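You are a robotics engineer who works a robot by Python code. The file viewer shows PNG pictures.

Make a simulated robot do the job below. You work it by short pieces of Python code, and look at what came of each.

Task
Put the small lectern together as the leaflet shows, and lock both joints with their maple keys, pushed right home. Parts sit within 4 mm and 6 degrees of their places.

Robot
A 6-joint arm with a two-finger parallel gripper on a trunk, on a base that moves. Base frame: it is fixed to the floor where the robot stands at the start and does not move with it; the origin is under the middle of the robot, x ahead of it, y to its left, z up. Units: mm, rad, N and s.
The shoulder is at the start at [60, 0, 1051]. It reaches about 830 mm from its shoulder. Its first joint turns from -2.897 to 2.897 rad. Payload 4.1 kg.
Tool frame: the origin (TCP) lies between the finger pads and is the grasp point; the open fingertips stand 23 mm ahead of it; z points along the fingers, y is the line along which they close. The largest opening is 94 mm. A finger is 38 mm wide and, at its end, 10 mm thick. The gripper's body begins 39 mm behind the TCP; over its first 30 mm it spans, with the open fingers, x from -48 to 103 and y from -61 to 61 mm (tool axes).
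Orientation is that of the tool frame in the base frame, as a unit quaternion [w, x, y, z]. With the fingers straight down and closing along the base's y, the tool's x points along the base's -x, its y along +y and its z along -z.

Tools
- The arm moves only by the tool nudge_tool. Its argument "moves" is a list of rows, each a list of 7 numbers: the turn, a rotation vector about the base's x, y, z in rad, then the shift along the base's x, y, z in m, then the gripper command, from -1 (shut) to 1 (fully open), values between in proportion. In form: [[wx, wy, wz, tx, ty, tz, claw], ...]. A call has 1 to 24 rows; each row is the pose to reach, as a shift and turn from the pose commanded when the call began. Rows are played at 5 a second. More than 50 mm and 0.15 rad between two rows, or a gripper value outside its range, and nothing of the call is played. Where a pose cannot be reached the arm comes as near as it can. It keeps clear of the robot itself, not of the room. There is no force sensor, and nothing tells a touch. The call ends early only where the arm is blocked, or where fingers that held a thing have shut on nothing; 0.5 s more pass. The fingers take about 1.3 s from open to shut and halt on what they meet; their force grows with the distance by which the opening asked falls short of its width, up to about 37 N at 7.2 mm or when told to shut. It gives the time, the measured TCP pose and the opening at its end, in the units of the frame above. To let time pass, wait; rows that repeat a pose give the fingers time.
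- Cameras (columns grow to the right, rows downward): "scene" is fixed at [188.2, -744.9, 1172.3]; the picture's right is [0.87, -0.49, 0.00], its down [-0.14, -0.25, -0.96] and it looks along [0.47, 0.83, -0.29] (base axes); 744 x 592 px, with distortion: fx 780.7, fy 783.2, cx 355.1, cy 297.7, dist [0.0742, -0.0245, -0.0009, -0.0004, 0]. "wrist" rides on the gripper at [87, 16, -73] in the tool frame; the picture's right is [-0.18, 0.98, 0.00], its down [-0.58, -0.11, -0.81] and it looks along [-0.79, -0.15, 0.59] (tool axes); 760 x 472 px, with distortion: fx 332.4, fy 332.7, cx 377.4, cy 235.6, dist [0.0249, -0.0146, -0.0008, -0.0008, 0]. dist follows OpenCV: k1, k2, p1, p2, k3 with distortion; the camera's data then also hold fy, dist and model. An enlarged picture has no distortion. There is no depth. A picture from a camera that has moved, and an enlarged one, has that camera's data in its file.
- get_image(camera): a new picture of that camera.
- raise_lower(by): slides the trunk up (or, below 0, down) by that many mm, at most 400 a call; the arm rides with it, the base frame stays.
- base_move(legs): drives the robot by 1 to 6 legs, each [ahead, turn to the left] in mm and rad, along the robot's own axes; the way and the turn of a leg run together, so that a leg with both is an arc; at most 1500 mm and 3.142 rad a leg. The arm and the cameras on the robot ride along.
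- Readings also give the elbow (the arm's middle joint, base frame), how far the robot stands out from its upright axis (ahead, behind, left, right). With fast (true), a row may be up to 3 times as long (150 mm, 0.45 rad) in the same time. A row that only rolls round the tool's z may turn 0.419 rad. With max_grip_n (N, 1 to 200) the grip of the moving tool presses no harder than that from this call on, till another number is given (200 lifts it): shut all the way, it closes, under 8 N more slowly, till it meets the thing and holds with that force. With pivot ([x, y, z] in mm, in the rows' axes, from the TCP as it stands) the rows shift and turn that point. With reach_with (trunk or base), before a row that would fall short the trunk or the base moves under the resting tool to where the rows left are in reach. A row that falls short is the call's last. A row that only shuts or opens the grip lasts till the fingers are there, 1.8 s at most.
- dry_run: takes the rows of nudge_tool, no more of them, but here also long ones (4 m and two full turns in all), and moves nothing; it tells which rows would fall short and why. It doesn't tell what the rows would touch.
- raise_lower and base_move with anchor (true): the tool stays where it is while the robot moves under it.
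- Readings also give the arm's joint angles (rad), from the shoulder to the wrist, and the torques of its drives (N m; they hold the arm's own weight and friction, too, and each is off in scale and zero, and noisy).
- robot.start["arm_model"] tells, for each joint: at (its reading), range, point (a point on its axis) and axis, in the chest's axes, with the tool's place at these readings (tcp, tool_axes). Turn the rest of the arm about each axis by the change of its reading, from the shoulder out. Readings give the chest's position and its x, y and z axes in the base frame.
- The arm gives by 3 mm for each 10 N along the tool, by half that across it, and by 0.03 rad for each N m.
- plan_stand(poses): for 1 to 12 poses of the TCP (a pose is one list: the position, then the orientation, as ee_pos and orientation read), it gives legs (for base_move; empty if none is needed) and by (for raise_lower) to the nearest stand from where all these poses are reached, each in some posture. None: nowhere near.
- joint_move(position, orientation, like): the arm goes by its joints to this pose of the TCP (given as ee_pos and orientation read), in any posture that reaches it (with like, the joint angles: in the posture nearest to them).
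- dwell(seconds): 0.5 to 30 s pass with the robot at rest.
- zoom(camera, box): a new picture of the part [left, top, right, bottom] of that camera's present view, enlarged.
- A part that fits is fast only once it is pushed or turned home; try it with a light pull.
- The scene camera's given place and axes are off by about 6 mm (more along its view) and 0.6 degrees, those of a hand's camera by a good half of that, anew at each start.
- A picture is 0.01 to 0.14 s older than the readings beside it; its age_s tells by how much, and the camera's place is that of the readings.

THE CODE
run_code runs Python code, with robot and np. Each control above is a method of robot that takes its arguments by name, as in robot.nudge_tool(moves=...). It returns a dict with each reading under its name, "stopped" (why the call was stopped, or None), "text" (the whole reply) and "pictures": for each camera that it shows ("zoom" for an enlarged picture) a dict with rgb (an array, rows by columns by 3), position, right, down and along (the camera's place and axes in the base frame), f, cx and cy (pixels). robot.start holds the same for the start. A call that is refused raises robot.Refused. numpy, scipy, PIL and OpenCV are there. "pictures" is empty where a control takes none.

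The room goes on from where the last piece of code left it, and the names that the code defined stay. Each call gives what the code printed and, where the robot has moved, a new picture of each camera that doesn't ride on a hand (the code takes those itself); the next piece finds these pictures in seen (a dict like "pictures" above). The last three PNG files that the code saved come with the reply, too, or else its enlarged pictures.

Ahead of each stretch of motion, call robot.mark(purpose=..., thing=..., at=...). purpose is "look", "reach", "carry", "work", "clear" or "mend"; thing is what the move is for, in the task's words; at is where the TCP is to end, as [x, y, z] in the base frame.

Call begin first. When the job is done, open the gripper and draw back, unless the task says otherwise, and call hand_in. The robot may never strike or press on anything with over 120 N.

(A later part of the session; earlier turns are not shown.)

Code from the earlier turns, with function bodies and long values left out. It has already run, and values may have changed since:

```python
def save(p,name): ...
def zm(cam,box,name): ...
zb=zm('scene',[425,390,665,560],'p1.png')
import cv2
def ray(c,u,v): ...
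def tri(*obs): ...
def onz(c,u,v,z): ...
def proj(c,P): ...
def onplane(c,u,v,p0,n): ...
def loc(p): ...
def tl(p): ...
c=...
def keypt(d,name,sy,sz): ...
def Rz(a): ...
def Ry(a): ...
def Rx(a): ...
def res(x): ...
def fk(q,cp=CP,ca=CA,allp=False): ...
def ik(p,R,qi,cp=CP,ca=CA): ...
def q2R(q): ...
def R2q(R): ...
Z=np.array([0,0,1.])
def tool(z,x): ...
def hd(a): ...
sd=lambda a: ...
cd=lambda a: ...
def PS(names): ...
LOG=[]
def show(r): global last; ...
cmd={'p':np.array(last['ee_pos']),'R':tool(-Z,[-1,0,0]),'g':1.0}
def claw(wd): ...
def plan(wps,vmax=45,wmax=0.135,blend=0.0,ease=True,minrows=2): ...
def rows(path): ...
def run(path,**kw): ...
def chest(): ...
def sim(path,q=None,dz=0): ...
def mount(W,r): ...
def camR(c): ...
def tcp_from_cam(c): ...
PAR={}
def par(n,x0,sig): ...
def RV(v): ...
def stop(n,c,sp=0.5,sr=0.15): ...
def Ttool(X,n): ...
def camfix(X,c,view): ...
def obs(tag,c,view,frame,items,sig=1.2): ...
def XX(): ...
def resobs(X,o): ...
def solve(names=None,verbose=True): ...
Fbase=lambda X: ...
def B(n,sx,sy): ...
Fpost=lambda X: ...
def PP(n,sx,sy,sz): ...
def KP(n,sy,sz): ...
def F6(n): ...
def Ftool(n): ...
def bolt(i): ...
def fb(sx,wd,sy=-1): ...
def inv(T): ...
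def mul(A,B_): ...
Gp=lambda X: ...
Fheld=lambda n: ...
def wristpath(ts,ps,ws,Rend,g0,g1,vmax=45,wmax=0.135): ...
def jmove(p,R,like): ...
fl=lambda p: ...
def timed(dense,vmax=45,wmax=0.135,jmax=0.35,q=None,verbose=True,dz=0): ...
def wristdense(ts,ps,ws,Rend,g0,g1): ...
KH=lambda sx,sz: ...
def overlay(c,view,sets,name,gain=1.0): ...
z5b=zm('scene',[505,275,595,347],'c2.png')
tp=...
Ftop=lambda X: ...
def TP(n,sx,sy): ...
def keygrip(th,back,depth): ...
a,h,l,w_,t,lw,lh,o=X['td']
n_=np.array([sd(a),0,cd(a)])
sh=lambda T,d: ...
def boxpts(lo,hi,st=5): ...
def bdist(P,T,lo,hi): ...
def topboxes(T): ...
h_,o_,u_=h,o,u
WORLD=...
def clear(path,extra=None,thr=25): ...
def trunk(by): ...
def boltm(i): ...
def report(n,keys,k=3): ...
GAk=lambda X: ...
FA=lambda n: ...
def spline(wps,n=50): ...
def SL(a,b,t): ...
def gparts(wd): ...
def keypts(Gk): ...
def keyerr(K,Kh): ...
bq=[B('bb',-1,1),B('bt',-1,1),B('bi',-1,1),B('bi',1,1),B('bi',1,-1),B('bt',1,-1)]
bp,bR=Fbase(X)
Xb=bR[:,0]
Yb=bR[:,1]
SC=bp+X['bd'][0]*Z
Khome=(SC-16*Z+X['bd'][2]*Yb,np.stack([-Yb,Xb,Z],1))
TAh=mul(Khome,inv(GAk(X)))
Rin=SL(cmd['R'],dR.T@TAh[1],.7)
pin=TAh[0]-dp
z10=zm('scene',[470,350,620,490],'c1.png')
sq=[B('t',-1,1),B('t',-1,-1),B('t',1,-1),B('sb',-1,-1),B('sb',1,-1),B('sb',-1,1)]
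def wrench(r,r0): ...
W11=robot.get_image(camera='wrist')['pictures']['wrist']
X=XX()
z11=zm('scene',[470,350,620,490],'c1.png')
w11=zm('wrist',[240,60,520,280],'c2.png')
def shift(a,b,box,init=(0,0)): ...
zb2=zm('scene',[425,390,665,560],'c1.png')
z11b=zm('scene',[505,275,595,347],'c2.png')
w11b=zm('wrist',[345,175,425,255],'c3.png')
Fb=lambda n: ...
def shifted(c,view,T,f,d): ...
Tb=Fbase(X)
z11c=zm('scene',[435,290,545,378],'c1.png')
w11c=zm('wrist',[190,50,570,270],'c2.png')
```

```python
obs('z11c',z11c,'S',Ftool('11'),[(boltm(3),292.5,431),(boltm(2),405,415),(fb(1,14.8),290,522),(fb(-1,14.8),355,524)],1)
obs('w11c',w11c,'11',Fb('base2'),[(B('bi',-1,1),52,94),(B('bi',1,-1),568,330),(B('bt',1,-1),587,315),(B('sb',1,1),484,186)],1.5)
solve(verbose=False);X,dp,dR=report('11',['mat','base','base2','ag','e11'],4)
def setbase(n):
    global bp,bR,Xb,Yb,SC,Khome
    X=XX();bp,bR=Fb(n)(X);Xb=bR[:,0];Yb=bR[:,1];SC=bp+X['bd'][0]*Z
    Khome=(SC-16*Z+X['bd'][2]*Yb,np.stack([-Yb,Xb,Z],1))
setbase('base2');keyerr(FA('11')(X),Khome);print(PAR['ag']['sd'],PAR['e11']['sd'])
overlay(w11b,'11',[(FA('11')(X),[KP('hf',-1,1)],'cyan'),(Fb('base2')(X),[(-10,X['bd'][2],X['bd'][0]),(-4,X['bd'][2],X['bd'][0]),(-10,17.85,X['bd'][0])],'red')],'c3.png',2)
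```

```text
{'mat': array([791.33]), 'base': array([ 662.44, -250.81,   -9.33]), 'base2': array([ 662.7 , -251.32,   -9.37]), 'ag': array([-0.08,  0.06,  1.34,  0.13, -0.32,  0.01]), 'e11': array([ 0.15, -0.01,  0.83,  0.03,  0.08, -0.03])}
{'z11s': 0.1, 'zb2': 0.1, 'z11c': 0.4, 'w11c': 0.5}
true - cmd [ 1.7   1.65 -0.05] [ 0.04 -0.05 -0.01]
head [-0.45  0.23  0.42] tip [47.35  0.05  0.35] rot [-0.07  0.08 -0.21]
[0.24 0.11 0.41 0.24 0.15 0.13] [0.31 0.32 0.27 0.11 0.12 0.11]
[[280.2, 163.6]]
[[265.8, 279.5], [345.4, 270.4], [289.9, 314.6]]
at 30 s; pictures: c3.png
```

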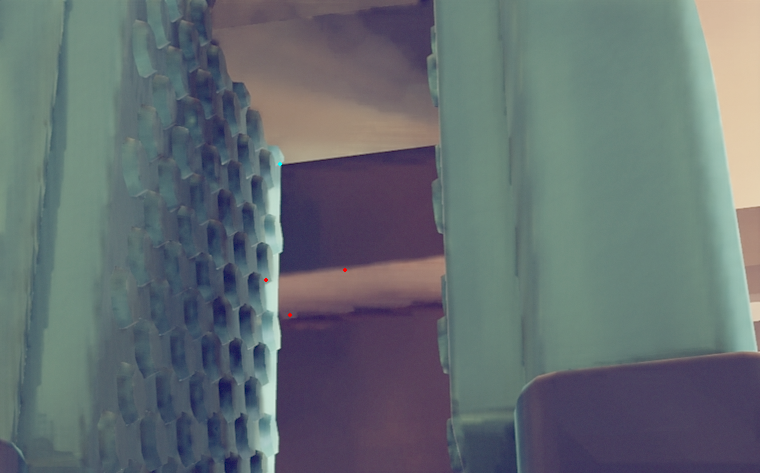

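```python
robot.mark(purpose='work',thing='maple key',at=fl(TAh[0]+2*Yb))
r=run([(pin+d*Yb,Rin,-1) for d in (0.8,2.5)])
```

```text
t: 30.7
ee_pos: [670.4, -196.2, 858.0]
orientation: [0.11, 0.752, 0.637, -0.133]
grip_width: 14.8
joint angles: [0.304, 0.442, 0.0, 1.744, -0.426, 0.955, 1.681]
joint torques: [-1.04, -19.06, 0.13, -5.98, -0.23, 0.02, 0.12]
elbow: [397.7, -49.4, 1191.4]
joints allow a turn about the tool's z of: [1.222, -4.538]
trunk travel left (down, up): [-351.0, 239.0]
robot x, y, heading: [178.4, -0.6, -0.002]
stands out: [548.0, 255.0, 272.0, 268.0]
chest position: [179.7, -0.2, 921.3]
chest axes: [[1.0, 0.0022, 0.0], [-0.0022, 1.0, 0.0], [0.0, 0.0, 1.0]]
stopped None | err [-0.29  0.12  1.04] [-0.22  0.02  0.07]
at 31 s; pictures: scene
```

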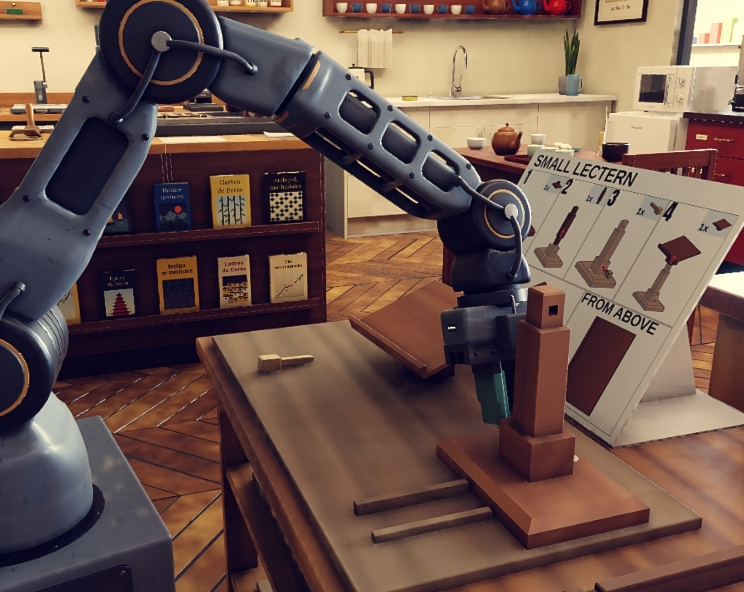

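```python
print('force',bR.T@wrench(LOG[-1],LOG[-3]))
z12=zm('scene',[470,350,620,490],'c1.png');w12=zm('wrist',[190,50,570,270],'c2.png')
print('dot',shift(z11,z12,(480,430,525,480)),'sock',shift(z11,z12,(470,345,520,390)),'post',shift(z11,z12,(430,315,460,360)),'grip',shift(z11,z12,(60,5,180,110),(-5,-4)))
print('wrist dot',shift(w11c,w12,(505,205,600,345)),'key',shift(w11c,w12,(335,185,395,210)))
c=camfix(X,z12,'S');print('px per mm along Yb',proj(c,SC+Yb)-proj(c,SC))
c=camfix(X,w11c,'11');print('wrist px per mm along Yb',proj(c,bp+42*Xb+22*Z-Yb)-proj(c,bp+42*Xb+22*Z))
```

```text
force [-0.23  0.58 -0.36]
dot (array([ 0.05, -0.  ]), 1.0) sock (array([0.02, 0.03]), 1.0) post (array([ 0.03, -0.01]), 0.999) grip (array([-8.22, -0.3 ]), 0.988)
Traceback (most recent call last):
  File "code52", line 5, in <module>
    print('wrist dot',shift(w11c,w12,(505,205,600,345)),'key',shift(w11c,w12,(335,185,395,210)))
                                                              ~~~~~^^^^^^^^^^^^^^^^^^^^^^^^^^^^
  File "code48", line 5, in shift
    cc,M=cv2.findTransformECC(g(a)[t:b_,l:r_],g(b),M,cv2.MOTION_TRANSLATION,(3,100,1e-5),None,1);return M[:,2]-[l,t],round(cc,3)
         ~~~~~~~~~~~~~~~~~~~~^^^^^^^^^^^^^^^^^^^^^^^^^^^^^^^^^^^^^^^^^^^^^^^^^^^^^^^^^^^^^^^^^^^
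cv2.error: OpenCV(4.12.0) /io/opencv/modules/video/src/ecc.cpp:589: error: (-7:Iterations do not converge) The algorithm stopped before its convergence. The correlation is going to be minimized. Images may be uncorrelated or non-overlapped in function 'findTransformECC'
at 31 s; pictures: c1.png, c2.png
```

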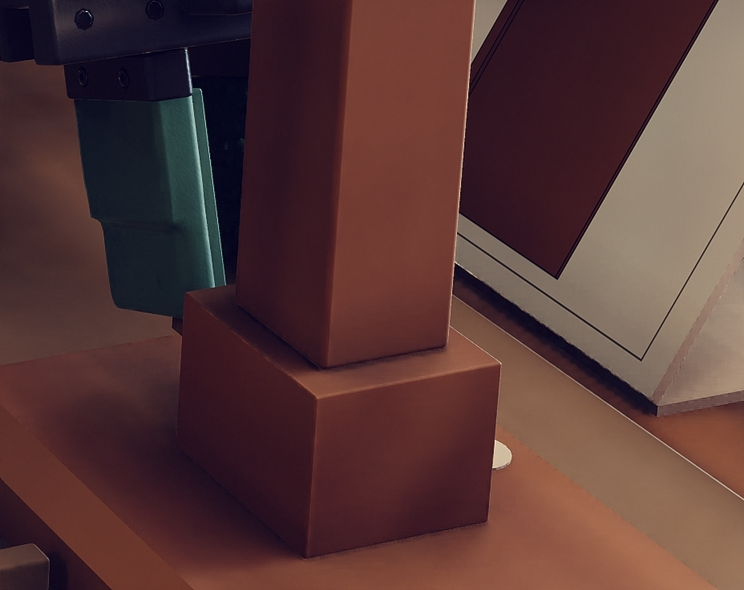

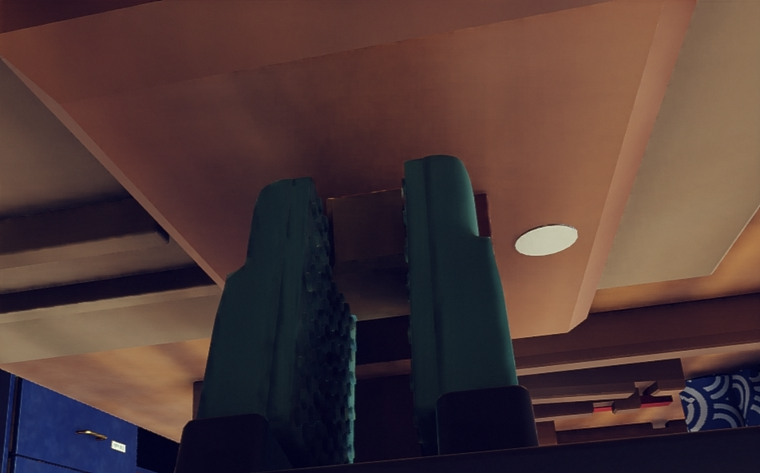

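```python
robot.mark(purpose='work',thing='maple key',at=fl(TAh[0]-2*Yb))
pin2=pin-0.5*Xb-0.3*Z
r=run([(pin2+d*Yb,Rin,-1) for d in (-0.5,-3.5)])
```

```text
t: 31.6
ee_pos: [669.9, -199.8, 856.0]
orientation: [0.11, 0.752, 0.637, -0.131]
grip_width: 14.8
joint angles: [0.316, 0.442, 0.0, 1.742, -0.424, 0.949, 1.669]
joint torques: [1.56, -17.18, 0.13, -5.77, -0.64, 0.11, 0.06]
elbow: [398.5, -51.2, 1186.7]
joints allow a turn about the tool's z of: [1.222, -4.538]
trunk travel left (down, up): [-351.0, 239.0]
robot x, y, heading: [178.4, -0.6, -0.001]
stands out: [546.0, 255.0, 273.0, 268.0]
chest position: [179.6, 0.2, 921.3]
chest axes: [[1.0, 0.0033, 0.0], [-0.0033, 1.0, -0.0004], [0.0, 0.0004, 1.0]]
stopped None | err [ 0.68  2.36 -0.66] [-0.07 -0.15  0.1 ]
at 32 s; pictures: scene
```

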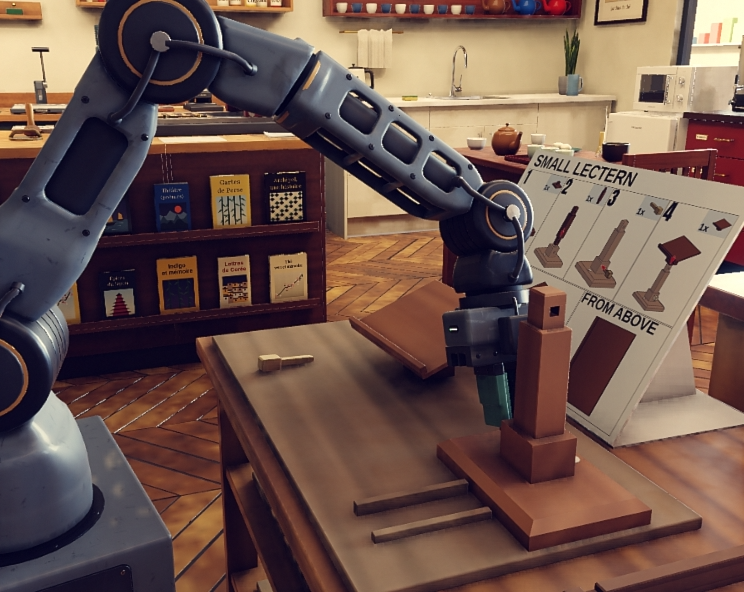

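```python
print('force',bR.T@wrench(LOG[-1],LOG[-4]))
z13=zm('scene',[470,350,620,490],'c1.png');w13=zm('wrist',[190,50,570,270],'c2.png')
def sh_(a,b,box,init=(0,0)):
    try: return shift(a,b,box,init)
    except Exception as e: return None
print('dot',sh_(z11,z13,(480,430,525,480),(4,2)),'sock',sh_(z11,z13,(470,345,520,390),(4,2)),'post',sh_(z11,z13,(430,315,460,360),(4,2)),'grip',sh_(z11,z13,(60,5,180,110),(4,2)))
print('wrist dot: push1->push2',sh_(w11c,w13,(505,205,600,345)),' push1->pulled',sh_(w11c,w12,(505,205,600,345)))
c=camfix(X,z12,'S');print('px per mm along Yb',proj(c,SC+Yb)-proj(c,SC),'Xb',proj(c,SC+Xb)-proj(c,SC))
c=camfix(X,w11c,'11');print('wrist px per mm along Yb',proj(c,bp+42*Xb+22*Z-Yb)-proj(c,bp+42*Xb+22*Z))
```

```text
force [-0.17 -4.39 -3.65]
dot (array([5.91, 5.09]), 0.999) sock (array([6.03, 5.1 ]), 0.998) post (array([5.76, 4.95]), 0.996) grip (array([0.91, 7.47]), 0.992)
wrist dot: push1->push2 (array([1.82, 1.23]), 0.993)  push1->pulled (array([1.08, 4.63]), 0.966)
px per mm along Yb [[-2.53 -1.91]] Xb [[ 3.96 -0.71]]
wrist px per mm along Yb [[-0.33  1.87]]
at 32 s; pictures: c1.png, c2.png
```

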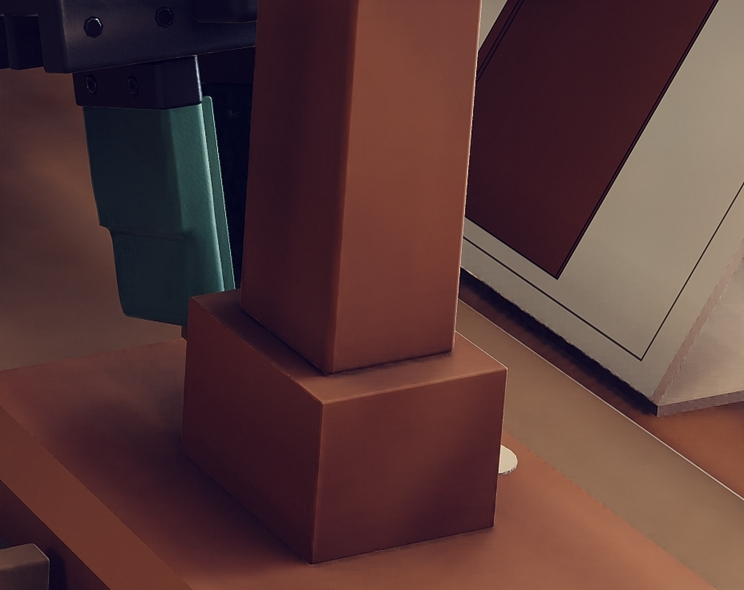

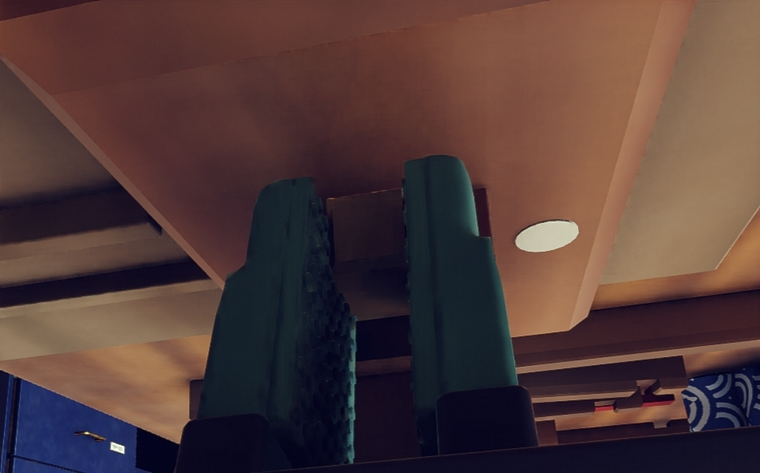

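```python
d=np.linalg.solve(np.array([[3.96,-2.53],[-.71,-1.91]]),[5.97,5.1]);print(d)
par('base3',X['base2']+np.r_[(d[0]*Xb+d[1]*Yb)[:2],0],[.5,.5,.3]);setbase('base3')
def setworld():
    for k in ('foot','foot2','sock','post','tenon'): WORLD[k]=((bp,bR),)+WORLD[k][1:]
    WORLD['key1']=((bp,bR),[-8,27,36],[8,55,52])
setworld();X=XX();TT=Ftop(X)
def topdims():
    global a,h_,l,w_,t,lw,lh,o_,u_,n_
    a,h_,l,w_,t,lw,lh,o_=XX()['td'];u_=np.array([cd(a),0,-sd(a)]);n_=np.array([sd(a),0,cd(a)])
topdims();print(X['td'],X['top']);WORLD.update(topboxes(TT))
GT=(np.array([0,0,h_])+(o_+l-lw/2)*u_+(t+0.5+23)*n_,tool(-n_,[0,-1,0]));TG=mul(TT,GT);print(TG)
prel=pin2-2.7*Yb
sv=dict(cmd);cmd.update(p=prel,g=claw(30))
p1=timed(spline([(prel+12*Yb+22*Z,Rin,claw(30)),(prel+40*Yb+45*Z,Rin,claw(30))]));clear(p1)
cmd.update(p=p1[-1][0])
p2=timed(spline([(np.array([662,-50,912]),SL(Rin,TG[1],.65),claw(30)),(TG[0]-26*TG[1][:,2]-[1,0,0],TG[1],claw(30))]));clear(p2)
cmd.update(sv)
p1=[(prel,Rin,-1),(prel,Rin,claw(30))]+p1
print(robot.dry_run(moves=rows(p1+p2+[(TG[0],TG[1],0)]))['text'])
```

```text
[-0.16 -2.61]
[ 19.77  60.81  69.76 100.39   5.77   7.51   9.36  -1.78] [738.65  31.14 174.95]
(array([668.59,  37.33, 857.97]), array([[ 0.09,  0.94,  0.34],
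       [ 1.  , -0.08, -0.03],
       [ 0.  ,  0.34, -0.94]]))
[ 672. -186.  883.] [-0.06 -0.33 -0.94] [ 0.29  0.4   0.    1.72 -0.38  1.02  1.65]
[ 676. -162.  902.] [-0.06 -0.33 -0.94] [ 0.24  0.37  0.    1.7  -0.37  1.08  1.68]
0 [(19.6, 'fing', 'key1'), (20.2, 'bump', 'post'), (22.9, 'fing', 'sock'), (24.9, 'fing', 'post')]
[ 673. -145.  906.] [-0.01 -0.3  -0.95] [ 0.22  0.33  0.    1.75 -0.33  1.04  1.68]
[ 668. -109.  910.] [ 0.08 -0.24 -0.97] [ 0.17  0.24  0.    1.84 -0.25  0.96  1.68]
[664. -72. 912.] [ 0.16 -0.17 -0.97] [ 0.11  0.17  0.    1.92 -0.18  0.87  1.69]
[661. -35. 911.] [ 0.23 -0.12 -0.97] [ 0.05  0.12  0.    1.99 -0.13  0.79  1.72]
[660.   1. 901.] [ 0.29 -0.07 -0.95] [-0.03  0.1   0.    2.05 -0.1   0.7   1.77]
[659.  27. 889.] [ 0.32 -0.04 -0.95] [-0.08  0.11  0.    2.09 -0.09  0.62  1.82]
[659.  38. 882.] [ 0.34 -0.03 -0.94] [-0.11  0.12  0.    2.1  -0.1   0.58  1.85]
5 [(24.6, 'fing', 'ledge')]
6 [(20.3, 'fing', 'ledge')]
every row is in reach
at 32 s; pictures: scene
```

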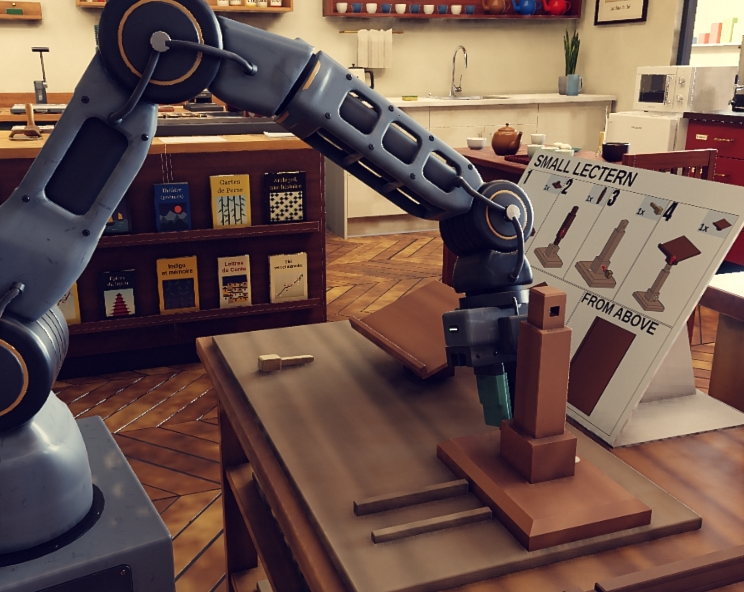

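```python
robot.mark(purpose='clear',thing='maple key',at=fl(p1[-1][0]))
r=run(p1)
```

```text
t: 33.2
ee_pos: [678.5, -164.6, 902.9]
orientation: [0.11, 0.752, 0.637, -0.131]
grip_width: 29.9
joint angles: [0.232, 0.37, 0.0, 1.702, -0.394, 1.08, 1.695]
joint torques: [-1.27, -17.73, 0.07, -6.94, -0.31, 0.08, 0.11]
elbow: [384.7, -34.0, 1200.8]
joints allow a turn about the tool's z of: [1.222, -4.712]
trunk travel left (down, up): [-351.0, 239.0]
robot x, y, heading: [178.4, -0.6, -0.002]
stands out: [554.0, 255.0, 272.0, 268.0]
chest position: [179.7, -0.4, 921.3]
chest axes: [[1.0, 0.0025, -0.0001], [-0.0025, 1.0, 0.0002], [0.0001, -0.0002, 1.0]]
stopped None | err [ 2.64 -2.69  1.24] [-0.07 -0.15  0.1 ]
at 33 s; pictures: scene
```

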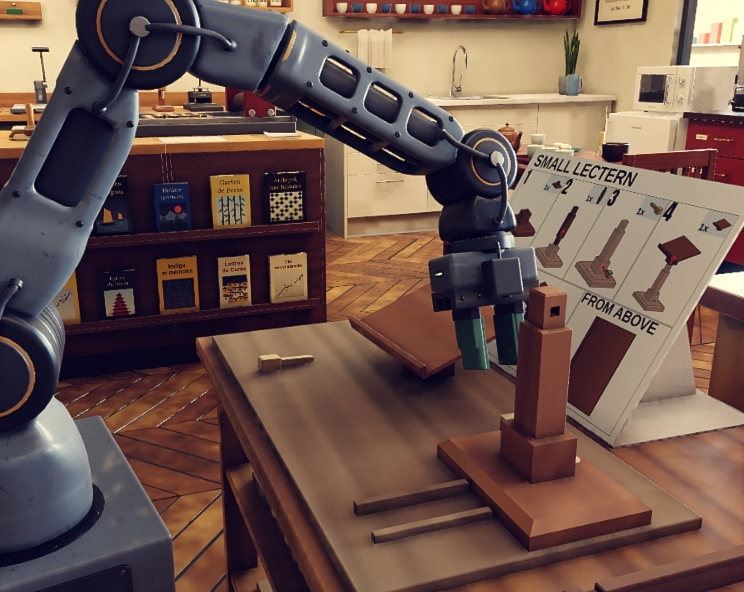

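```python
W14=robot.get_image(camera='wrist')['pictures']['wrist'];stop('14',W14,.7,.15);X=XX();save(W14,'c1.png')
w14=zm('wrist',[325,70,465,190],'c2.png')
overlay(w14,'14',[(Fb('base3')(X),[B('sb',1,1),B('sb',-1,1),B('t',-1,1)],'red'),(Khome,[KP('hrr',-1,1),KP('hrr',1,1),KP('hrr',-1,-1),KP('hrr',1,-1),KP('hf',-1,1),KP('hf',1,1)],'cyan')],'c2.png',1.6)
zb3=zm('scene',[425,390,665,560],'c3.png')
for n,bx in (('--',(290,460,350,540)),('+-',(660,370,720,450)),('-+',(20,180,70,250))): print(n,sh_(zb,zb3,bx,(6,4)))
```

```text
[[489.6, 144.9], [200.5, 193.1], [210.4, 410.7]]
[[274.9, 231.1], [374.5, 215.1], [269.5, 145.4], [366.9, 128.7], [299.7, 338.4], [407.8, 322.4]]
-- (array([7.63, 6.55]), 0.994)
+- (array([8.73, 5.77]), 0.993)
-+ (array([5.49, 4.47]), 0.993)
at 33 s; pictures: c1.png, c2.png, c3.png
```

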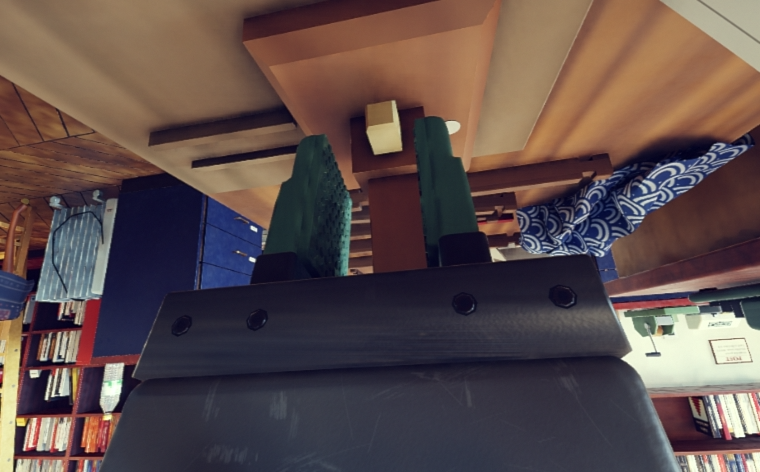

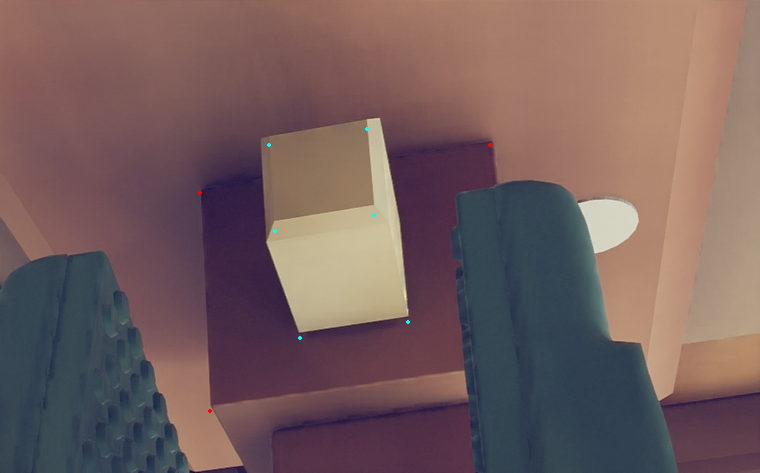

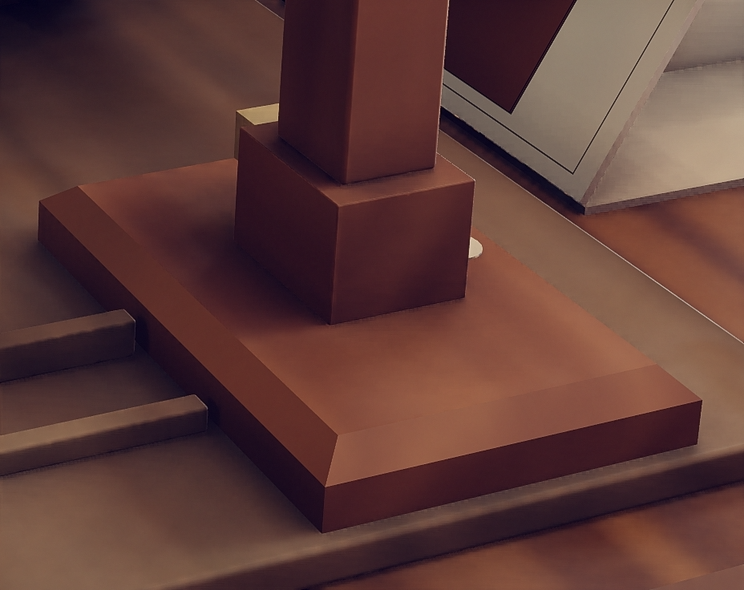

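```python
z14=zm('scene',[485,395,555,451],'c1.png')
Tb=Fbase(X)
obs('zb3',zb3,'S',Fb('base3'),[shifted(zb3,'S',Tb,B('bt',-1,-1),[7.63,6.55]),shifted(zb3,'S',Tb,B('bt',1,-1),[8.73,5.77]),shifted(zb3,'S',Tb,B('bt',-1,1),[5.49,4.47])],.4)
obs('w14',w14,'14',Fb('base3'),[(B('sb',1,1),493,140),(B('sb',-1,1),201,189),(B('t',-1,1),211,406)],1.5)
overlay(z14,'S',[(Khome,[KP('hr',-1,1),KP('hr',1,1),KP('hr',-1,-1)],'cyan'),(Fb('base3')(X),[B('t',-1,1)],'red')],'c1.png',1.3)
z14t=zm('scene',[505,275,595,347],'c2.png')
overlay(z14t,'S',[((SC+50*Z,np.stack([Z,Yb,-Xb],1)),tp,'cyan')],'c2.png',1.3)
robot.mark(purpose='reach',thing='lectern top',at=fl(TG[0]))
r=run(p2)
```

```text
[[169.4, 206.5], [320.1, 181.0], [160.5, 364.2]]
[[179.1, 267.4]]
[[378.7, 263.1], [452.0, 254.2], [445.8, 335.1], [372.7, 344.3], [311.6, 455.2], [490.6, 431.5], [188.2, 387.4], [331.0, 181.7], [512.0, 160.7]]
t: 35.0
ee_pos: [661.4, 36.9, 881.8]
orientation: [0.129, 0.726, 0.666, 0.114]
grip_width: 29.9
joint angles: [-0.113, 0.127, 0.0, 2.103, -0.134, 0.579, 1.873]
joint torques: [-0.39, -13.75, 0.1, -6.31, -0.1, -0.48, 0.14]
elbow: [315.5, 9.8, 1226.3]
joints allow a turn about the tool's z of: [1.047, -4.887]
trunk travel left (down, up): [-351.0, 239.0]
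robot x, y, heading: [178.4, -0.6, -0.002]
stands out: [516.0, 255.0, 272.0, 268.0]
chest position: [179.7, -0.2, 921.3]
chest axes: [[1.0, 0.0025, 0.0], [-0.0025, 1.0, 0.0], [0.0, 0.0, 1.0]]
stopped None | err [ 2.57 -1.2  -0.64] [-0.36 -0.02  0.05]
at 35 s; pictures: scene, c1.png, c2.png
```

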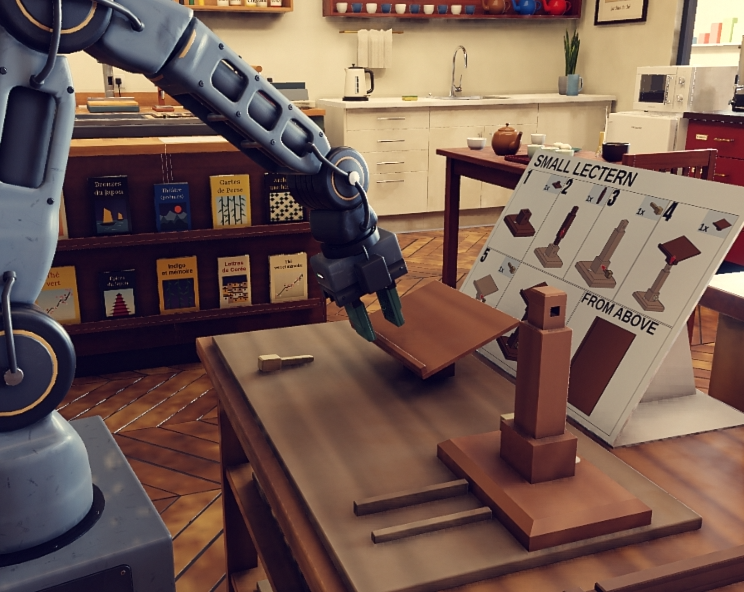

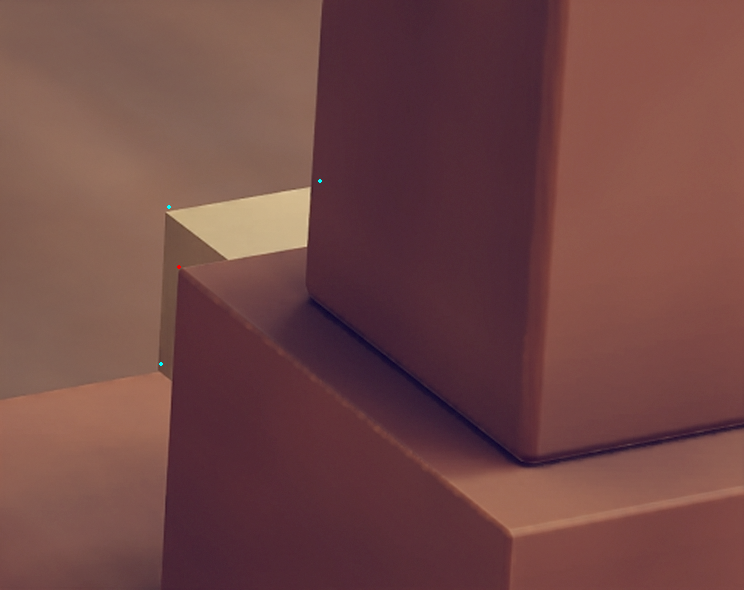

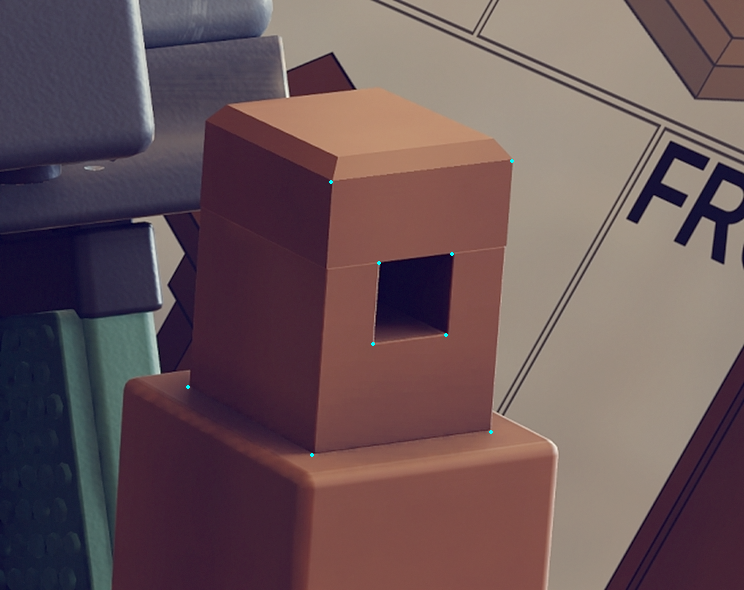

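```python
W15=robot.get_image(camera='wrist')['pictures']['wrist'];stop('15',W15,.7,.15);X=XX();save(W15,'c1.png')
w15=zm('wrist',[320,140,440,240],'c2.png')
z15=zm('scene',[320,240,500,390],'c3.png')
tq=[TP('lo',1,1),TP('li',1,1),TP('lr',1,1),TP('pb',1,1),TP('pt',-1,1)]
overlay(w15,'15',[(Ftop(X),tq,'cyan')],'c2.png',1.3)
overlay(z15,'S',[(Ttool(X,'15'),[boltm(3),boltm(2),fb(1,30),fb(-1,30)],'red')],'c3.png',1.6)
```

```text
[[466.4, 572.3], [515.2, 567.6], [511.7, 515.4], [462.6, 486.7], [1525.0, 408.2]]
[[110.3, 228.7], [162.4, 202.1], [103.8, 228.8], [130.6, 246.0]]
at 35 s; pictures: c1.png, c2.png, c3.png
```

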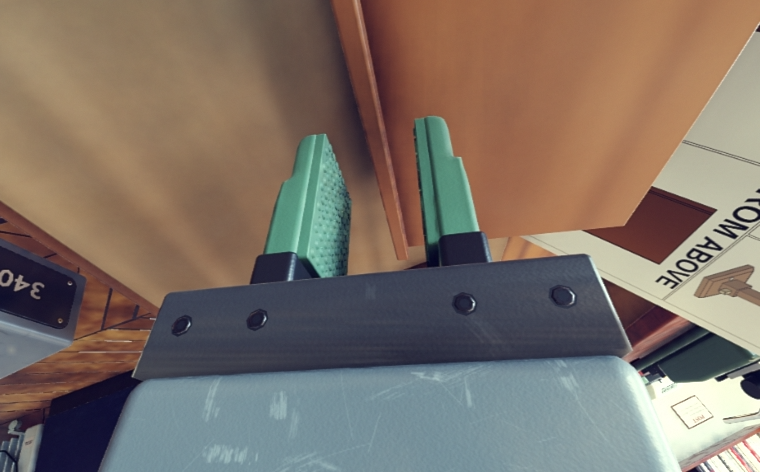

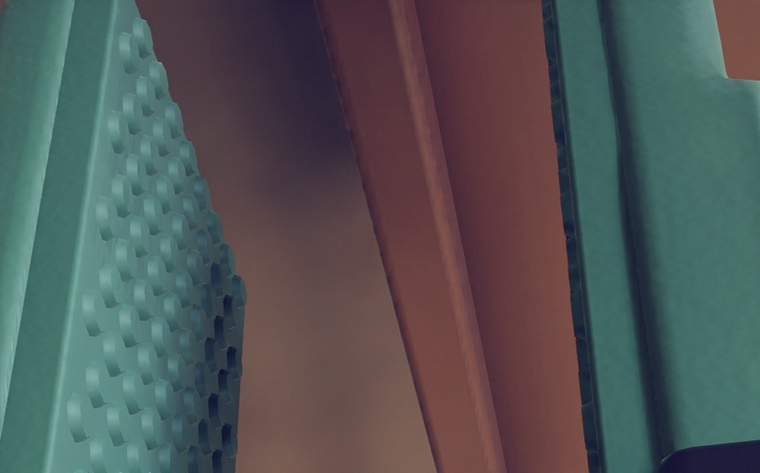

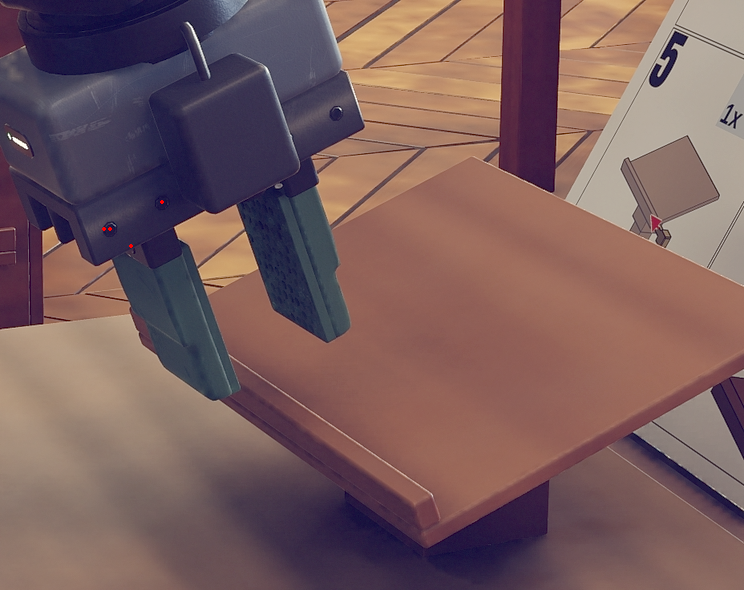

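```python
w15a=zm('wrist',[370,220,440,275],'c1.png');w15b=zm('wrist',[590,190,670,245],'c2.png')
overlay(w15a,'15',[(Ftop(X),tq[:4],'cyan')],'c1.png',1.1)
overlay(w15b,'15',[(Ftop(X),tq[4:],'cyan')],'c2.png',1.1)
z15b=zm('scene',[395,345,465,395],'c3.png')
overlay(z15b,'S',[(Ftop(X),tq[:4]+[TP('blk',1,1),TP('blk',-1,1),TP('blk',1,-1),TP('pt',1,1)],'cyan')],'c3.png',1.8)
```

```text
[[322.2, 352.7], [410.6, 344.2], [404.4, 249.5], [315.3, 197.6]]
[[322.7, 310.8]]
[[268.8, 280.5], [322.2, 251.0], [344.4, 318.0], [306.1, 391.9], [299.4, 418.9], [631.1, 357.5], [86.8, 264.9], [293.0, 353.0]]
at 35 s; pictures: c1.png, c2.png, c3.png
```

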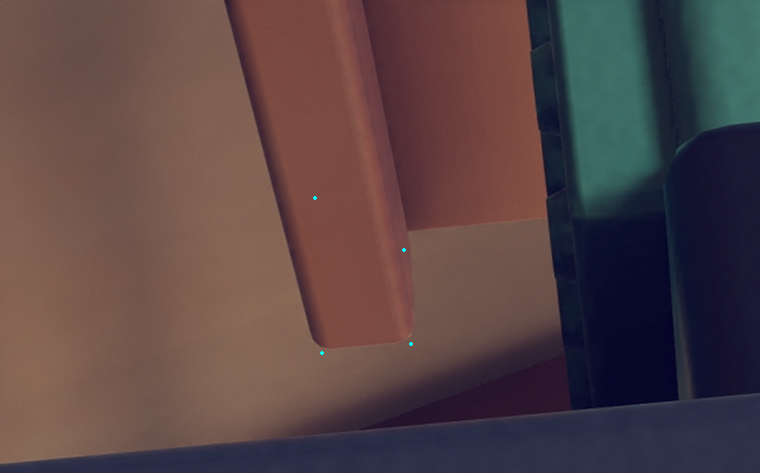

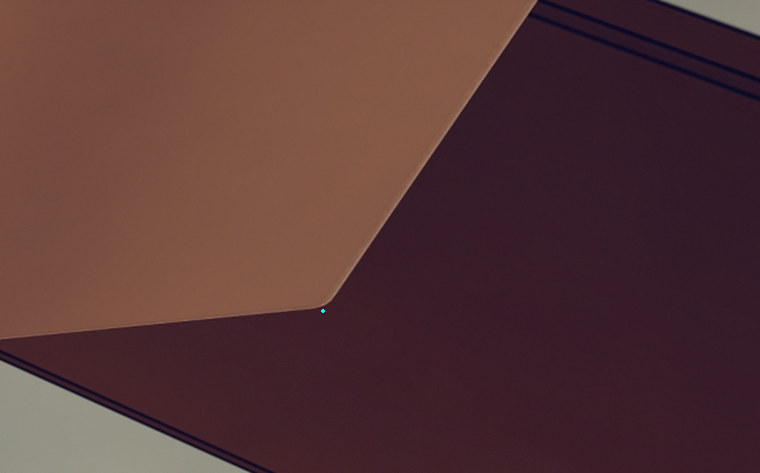

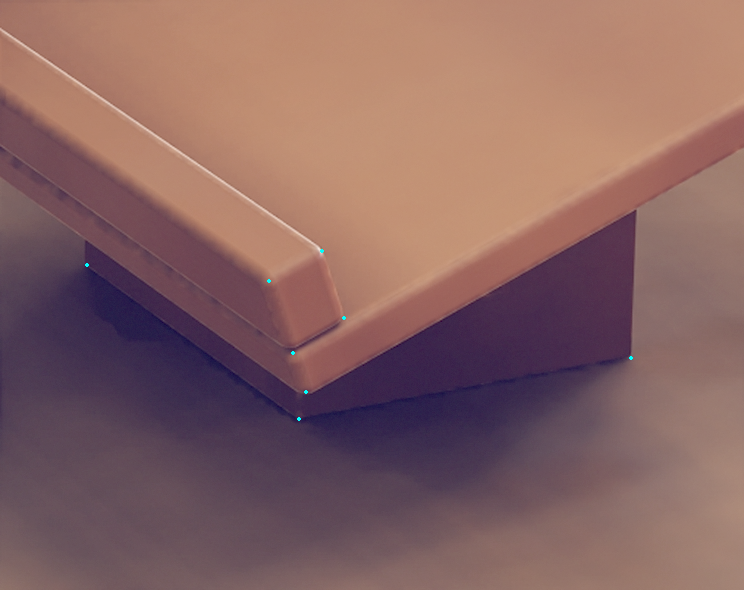

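```python
obs('w15a',w15a,'15',Ftop,[(TP('lo',1,1),317,346),(TP('li',1,1),410,337)],2.5)
obs('w15b',w15b,'15',Ftop,[(TP('pt',-1,1),326,305)],2.5)
obs('z15',z15,'S',Ftool('15'),[(boltm(3),110,229.5),(boltm(2),162,203),(boltm(0),337,114)],1)
solve(verbose=False);X,dp,dR=report('15',['mat','base3','top','td','e15'],5)
setbase('base3');setworld();topdims();TT=Ftop(X)
GT=(np.array([0,0,h_])+(o_+l-lw/2)*u_+(t+0.3+23)*n_,tool(-n_,[0,-1,0]));TG=mul(TT,GT);print(TG)
pg,Rg=TG[0]-dp,dR.T@TG[1]
robot.mark(purpose='reach',thing='lectern top',at=fl(TG[0]))
r=run([(pg-d*Rg[:,2],Rg,claw(wd)) for d,wd in ((17,24),(7,18),(2,18),(0,18))])
```

```text
{'mat': array([791.3]), 'base3': array([ 662.27, -253.94,   -9.34]), 'top': array([738.77,  31.42, 174.94]), 'td': array([ 19.81,  60.8 ,  69.85, 100.42,   5.78,   7.65,   9.33,  -1.76]), 'e15': array([-0.16, -0.35, -0.11, -0.07, -0.03,  0.03])}
{'zb3': 0.1, 'w14': 0.7, 'w15a': 1.3, 'w15b': 0.4, 'z15': 0.4}
true - cmd [ 2.47 -1.5  -0.95] [-0.34 -0.06  0.15]
(array([668.72,  37.63, 857.67]), array([[ 0.09,  0.94,  0.34],
       [ 1.  , -0.08, -0.03],
       [ 0.  ,  0.34, -0.94]]))
t: 36.3
ee_pos: [666.3, 38.5, 858.8]
orientation: [0.129, 0.729, 0.662, 0.117]
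grip_width: 17.9
joint angles: [-0.117, 0.185, 0.0, 2.108, -0.145, 0.511, 1.899]
joint torques: [-1.3, -14.46, -0.08, -6.0, -0.2, -0.54, 0.11]
elbow: [332.5, 9.7, 1218.7]
joints allow a turn about the tool's z of: [1.047, -4.887]
trunk travel left (down, up): [-351.0, 239.0]
robot x, y, heading: [178.4, -0.6, -0.002]
stands out: [521.0, 255.0, 272.0, 268.0]
chest position: [179.6, -0.1, 921.3]
chest axes: [[1.0, 0.0026, 0.0], [-0.0026, 1.0, -0.0001], [0.0, 0.0001, 1.0]]
stopped None | err [ 0.05 -0.63  0.18] [-0.38 -0.31 -0.3 ]
at 36 s; pictures: scene
```

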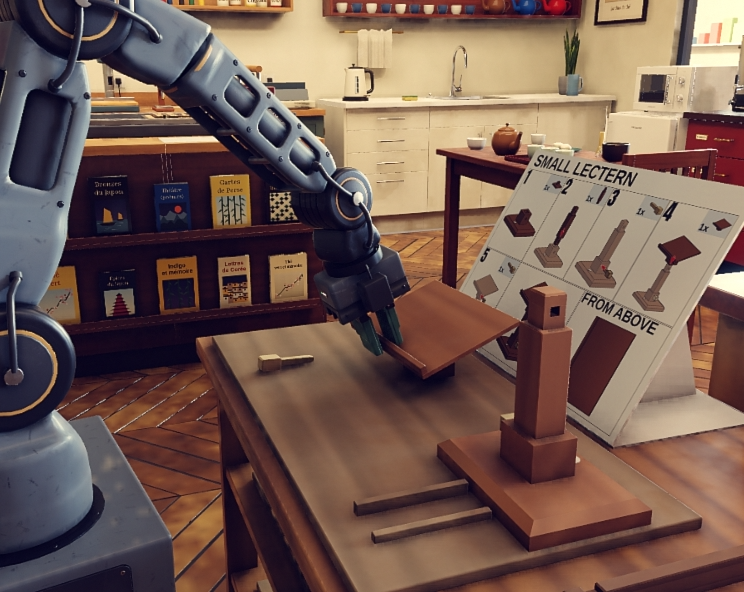

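```python
W16=robot.get_image(camera='wrist')['pictures']['wrist'];stop('16',W16,.7,.15);X=XX();save(W16,'c1.png')
z16=zm('scene',[350,305,440,377],'c2.png')
z16b=zm('scene',[320,240,500,390],'c3.png')
overlay(z16b,'S',[(Ttool(X,'16'),[boltm(3),boltm(2),boltm(0)],'red')],'c3.png',1.6)
print(sh_(z15,z16b,(400,470,460,560)))
print(mul(inv(TG),Ttool(X,'16')))
```

```text
[[124.0, 297.3], [175.5, 270.7], [348.3, 181.4]]
(array([0.01, 0.05]), 1.0)
(array([ 1.77, -0.66, -1.89]), array([[ 1.  , -0.01,  0.  ],
       [ 0.01,  1.  ,  0.  ],
       [-0.  , -0.  ,  1.  ]]))
at 36 s; pictures: c1.png, c2.png, c3.png
```

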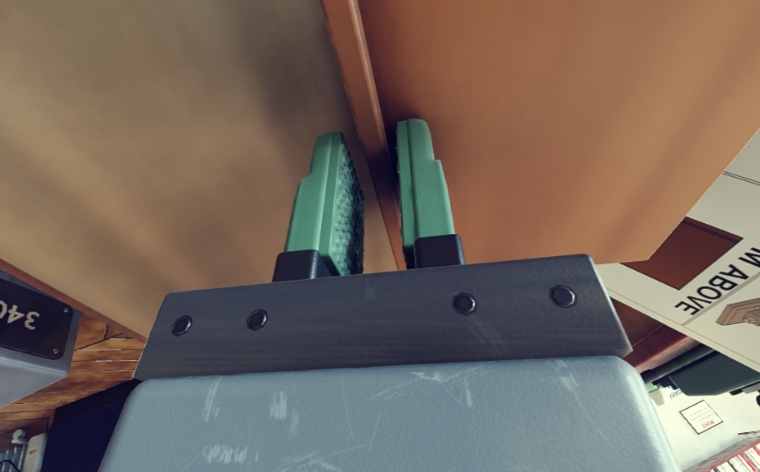

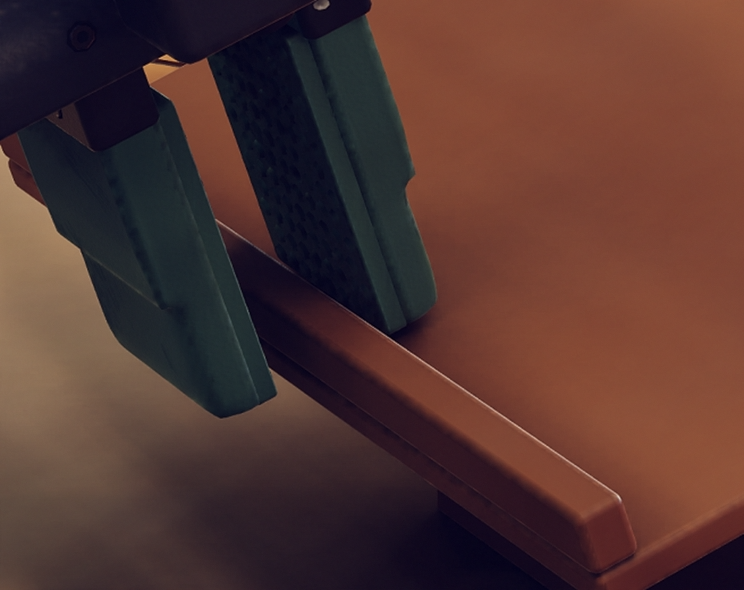

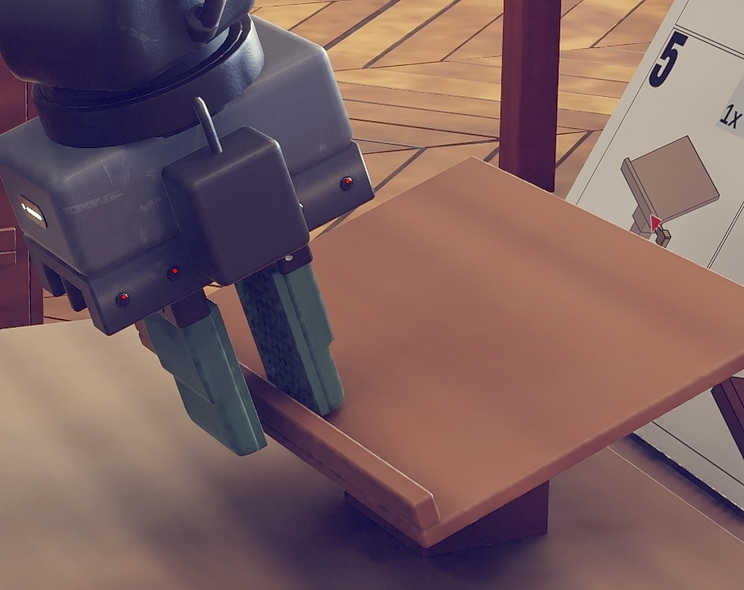

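```python
obs('z16',z16b,'S',Ftool('16'),[(boltm(3),123,299),(boltm(2),174,272.5),(boltm(0),347,183.5)],1)
solve(['e16'],verbose=False);X,dp,dR=report('16',['e16'],1);print(mul(inv(TG),Ttool(X,'16')))
pg,Rg=TG[0]-dp-0.1*TG[1][:,2],SL(Rg,dR.T@TG[1],.6)
robot.mark(purpose='reach',thing='lectern top',at=fl(TG[0]))
r=run([(pg,Rg,claw(18)),(pg,Rg,-1)])
W17=robot.get_image(camera='wrist')['pictures']['wrist']
z17=zm('scene',[330,250,540,400],'c1.png')
robot.mark(purpose='carry',thing='lectern top',at=fl(TG[0]+10*Z))
r=run([(pg+d*Z,Rg,-1) for d in (2,6,10)])
```

```text
{'e16': array([-0.36,  0.07, -0.5 ,  0.01, -0.  , -0.01])}
{'z16': 0.2}
true - cmd [1.01 0.45 0.11] [-0.15 -0.26 -0.13]
(array([ 1.81, -1.17, -1.54]), array([[ 1.  , -0.01,  0.  ],
       [ 0.01,  1.  ,  0.  ],
       [-0.  , -0.  ,  1.  ]]))
t: 37.2
ee_pos: [668.3, 37.3, 857.7]
orientation: [0.127, 0.726, 0.666, 0.118]
grip_width: 7.6
joint angles: [-0.11, 0.19, 0.0, 2.107, -0.134, 0.506, 1.876]
joint torques: [-1.14, -14.04, 0.19, -6.38, -0.14, -0.32, 0.12]
elbow: [333.8, 9.3, 1221.9]
joints allow a turn about the tool's z of: [1.047, -4.887]
trunk travel left (down, up): [-351.0, 239.0]
robot x, y, heading: [178.4, -0.6, -0.002]
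stands out: [523.0, 255.0, 272.0, 268.0]
chest position: [179.7, -0.1, 921.3]
chest axes: [[1.0, 0.0026, 0.0], [-0.0026, 1.0, -0.0001], [0.0, 0.0001, 1.0]]
stopped None | err [0.63 0.11 0.04] [-0.12 -0.34  0.13]
t: 38.2
ee_pos: [669.7, 35.8, 867.1]
orientation: [0.124, 0.727, 0.666, 0.114]
grip_width: 7.5
joint angles: [-0.108, 0.176, 0.0, 2.089, -0.122, 0.546, 1.862]
joint torques: [-0.59, -16.68, -0.1, -7.43, -0.07, -0.64, 0.14]
elbow: [330.3, 11.4, 1220.7]
joints allow a turn about the tool's z of: [1.047, -4.887]
trunk travel left (down, up): [-351.0, 239.0]
robot x, y, heading: [178.3, -0.6, -0.002]
stands out: [524.0, 255.0, 272.0, 268.0]
chest position: [179.8, -0.1, 921.3]
chest axes: [[1.0, 0.0026, -0.0002], [-0.0026, 1.0, -0.0001], [0.0002, 0.0001, 1.0]]
stopped None | err [ 2.03 -1.39 -0.56] [-0.16  0.23  0.04]
at 38 s; pictures: scene, c1.png
```

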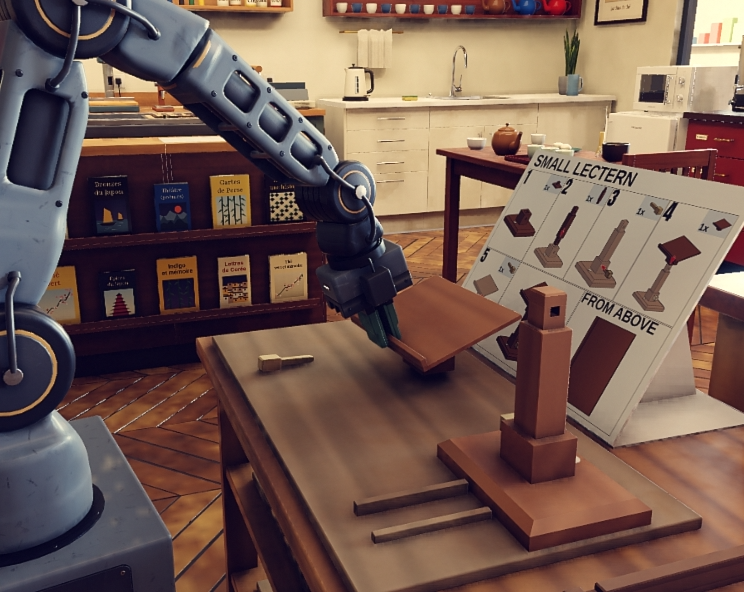

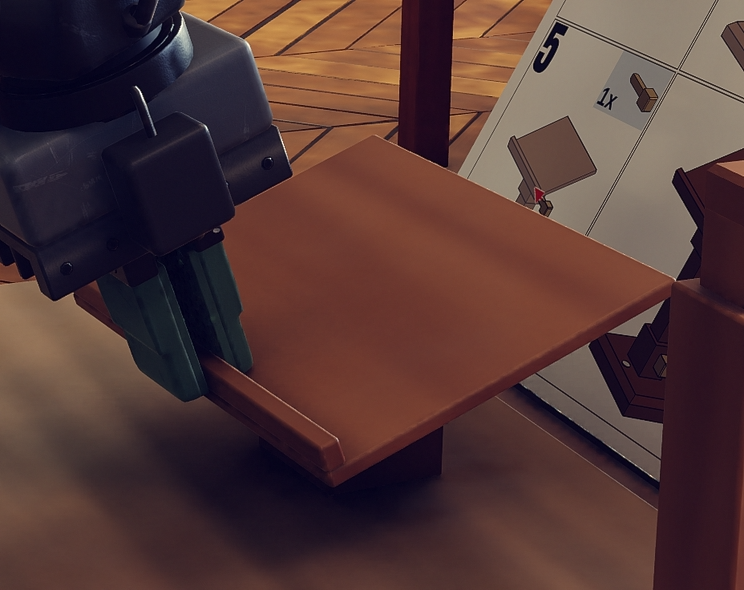

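```python
W18=robot.get_image(camera='wrist')['pictures']['wrist'];stop('18',W18,.7,.15);X=XX();save(W17,'c0.png');save(W18,'c1.png')
z18=zm('scene',[330,250,540,400],'c2.png')
print('force',wrench(LOG[-1],LOG[-3]))
```

```text
force [-1.16 -0.22  5.28]
at 38 s; pictures: c0.png, c1.png, c2.png
```

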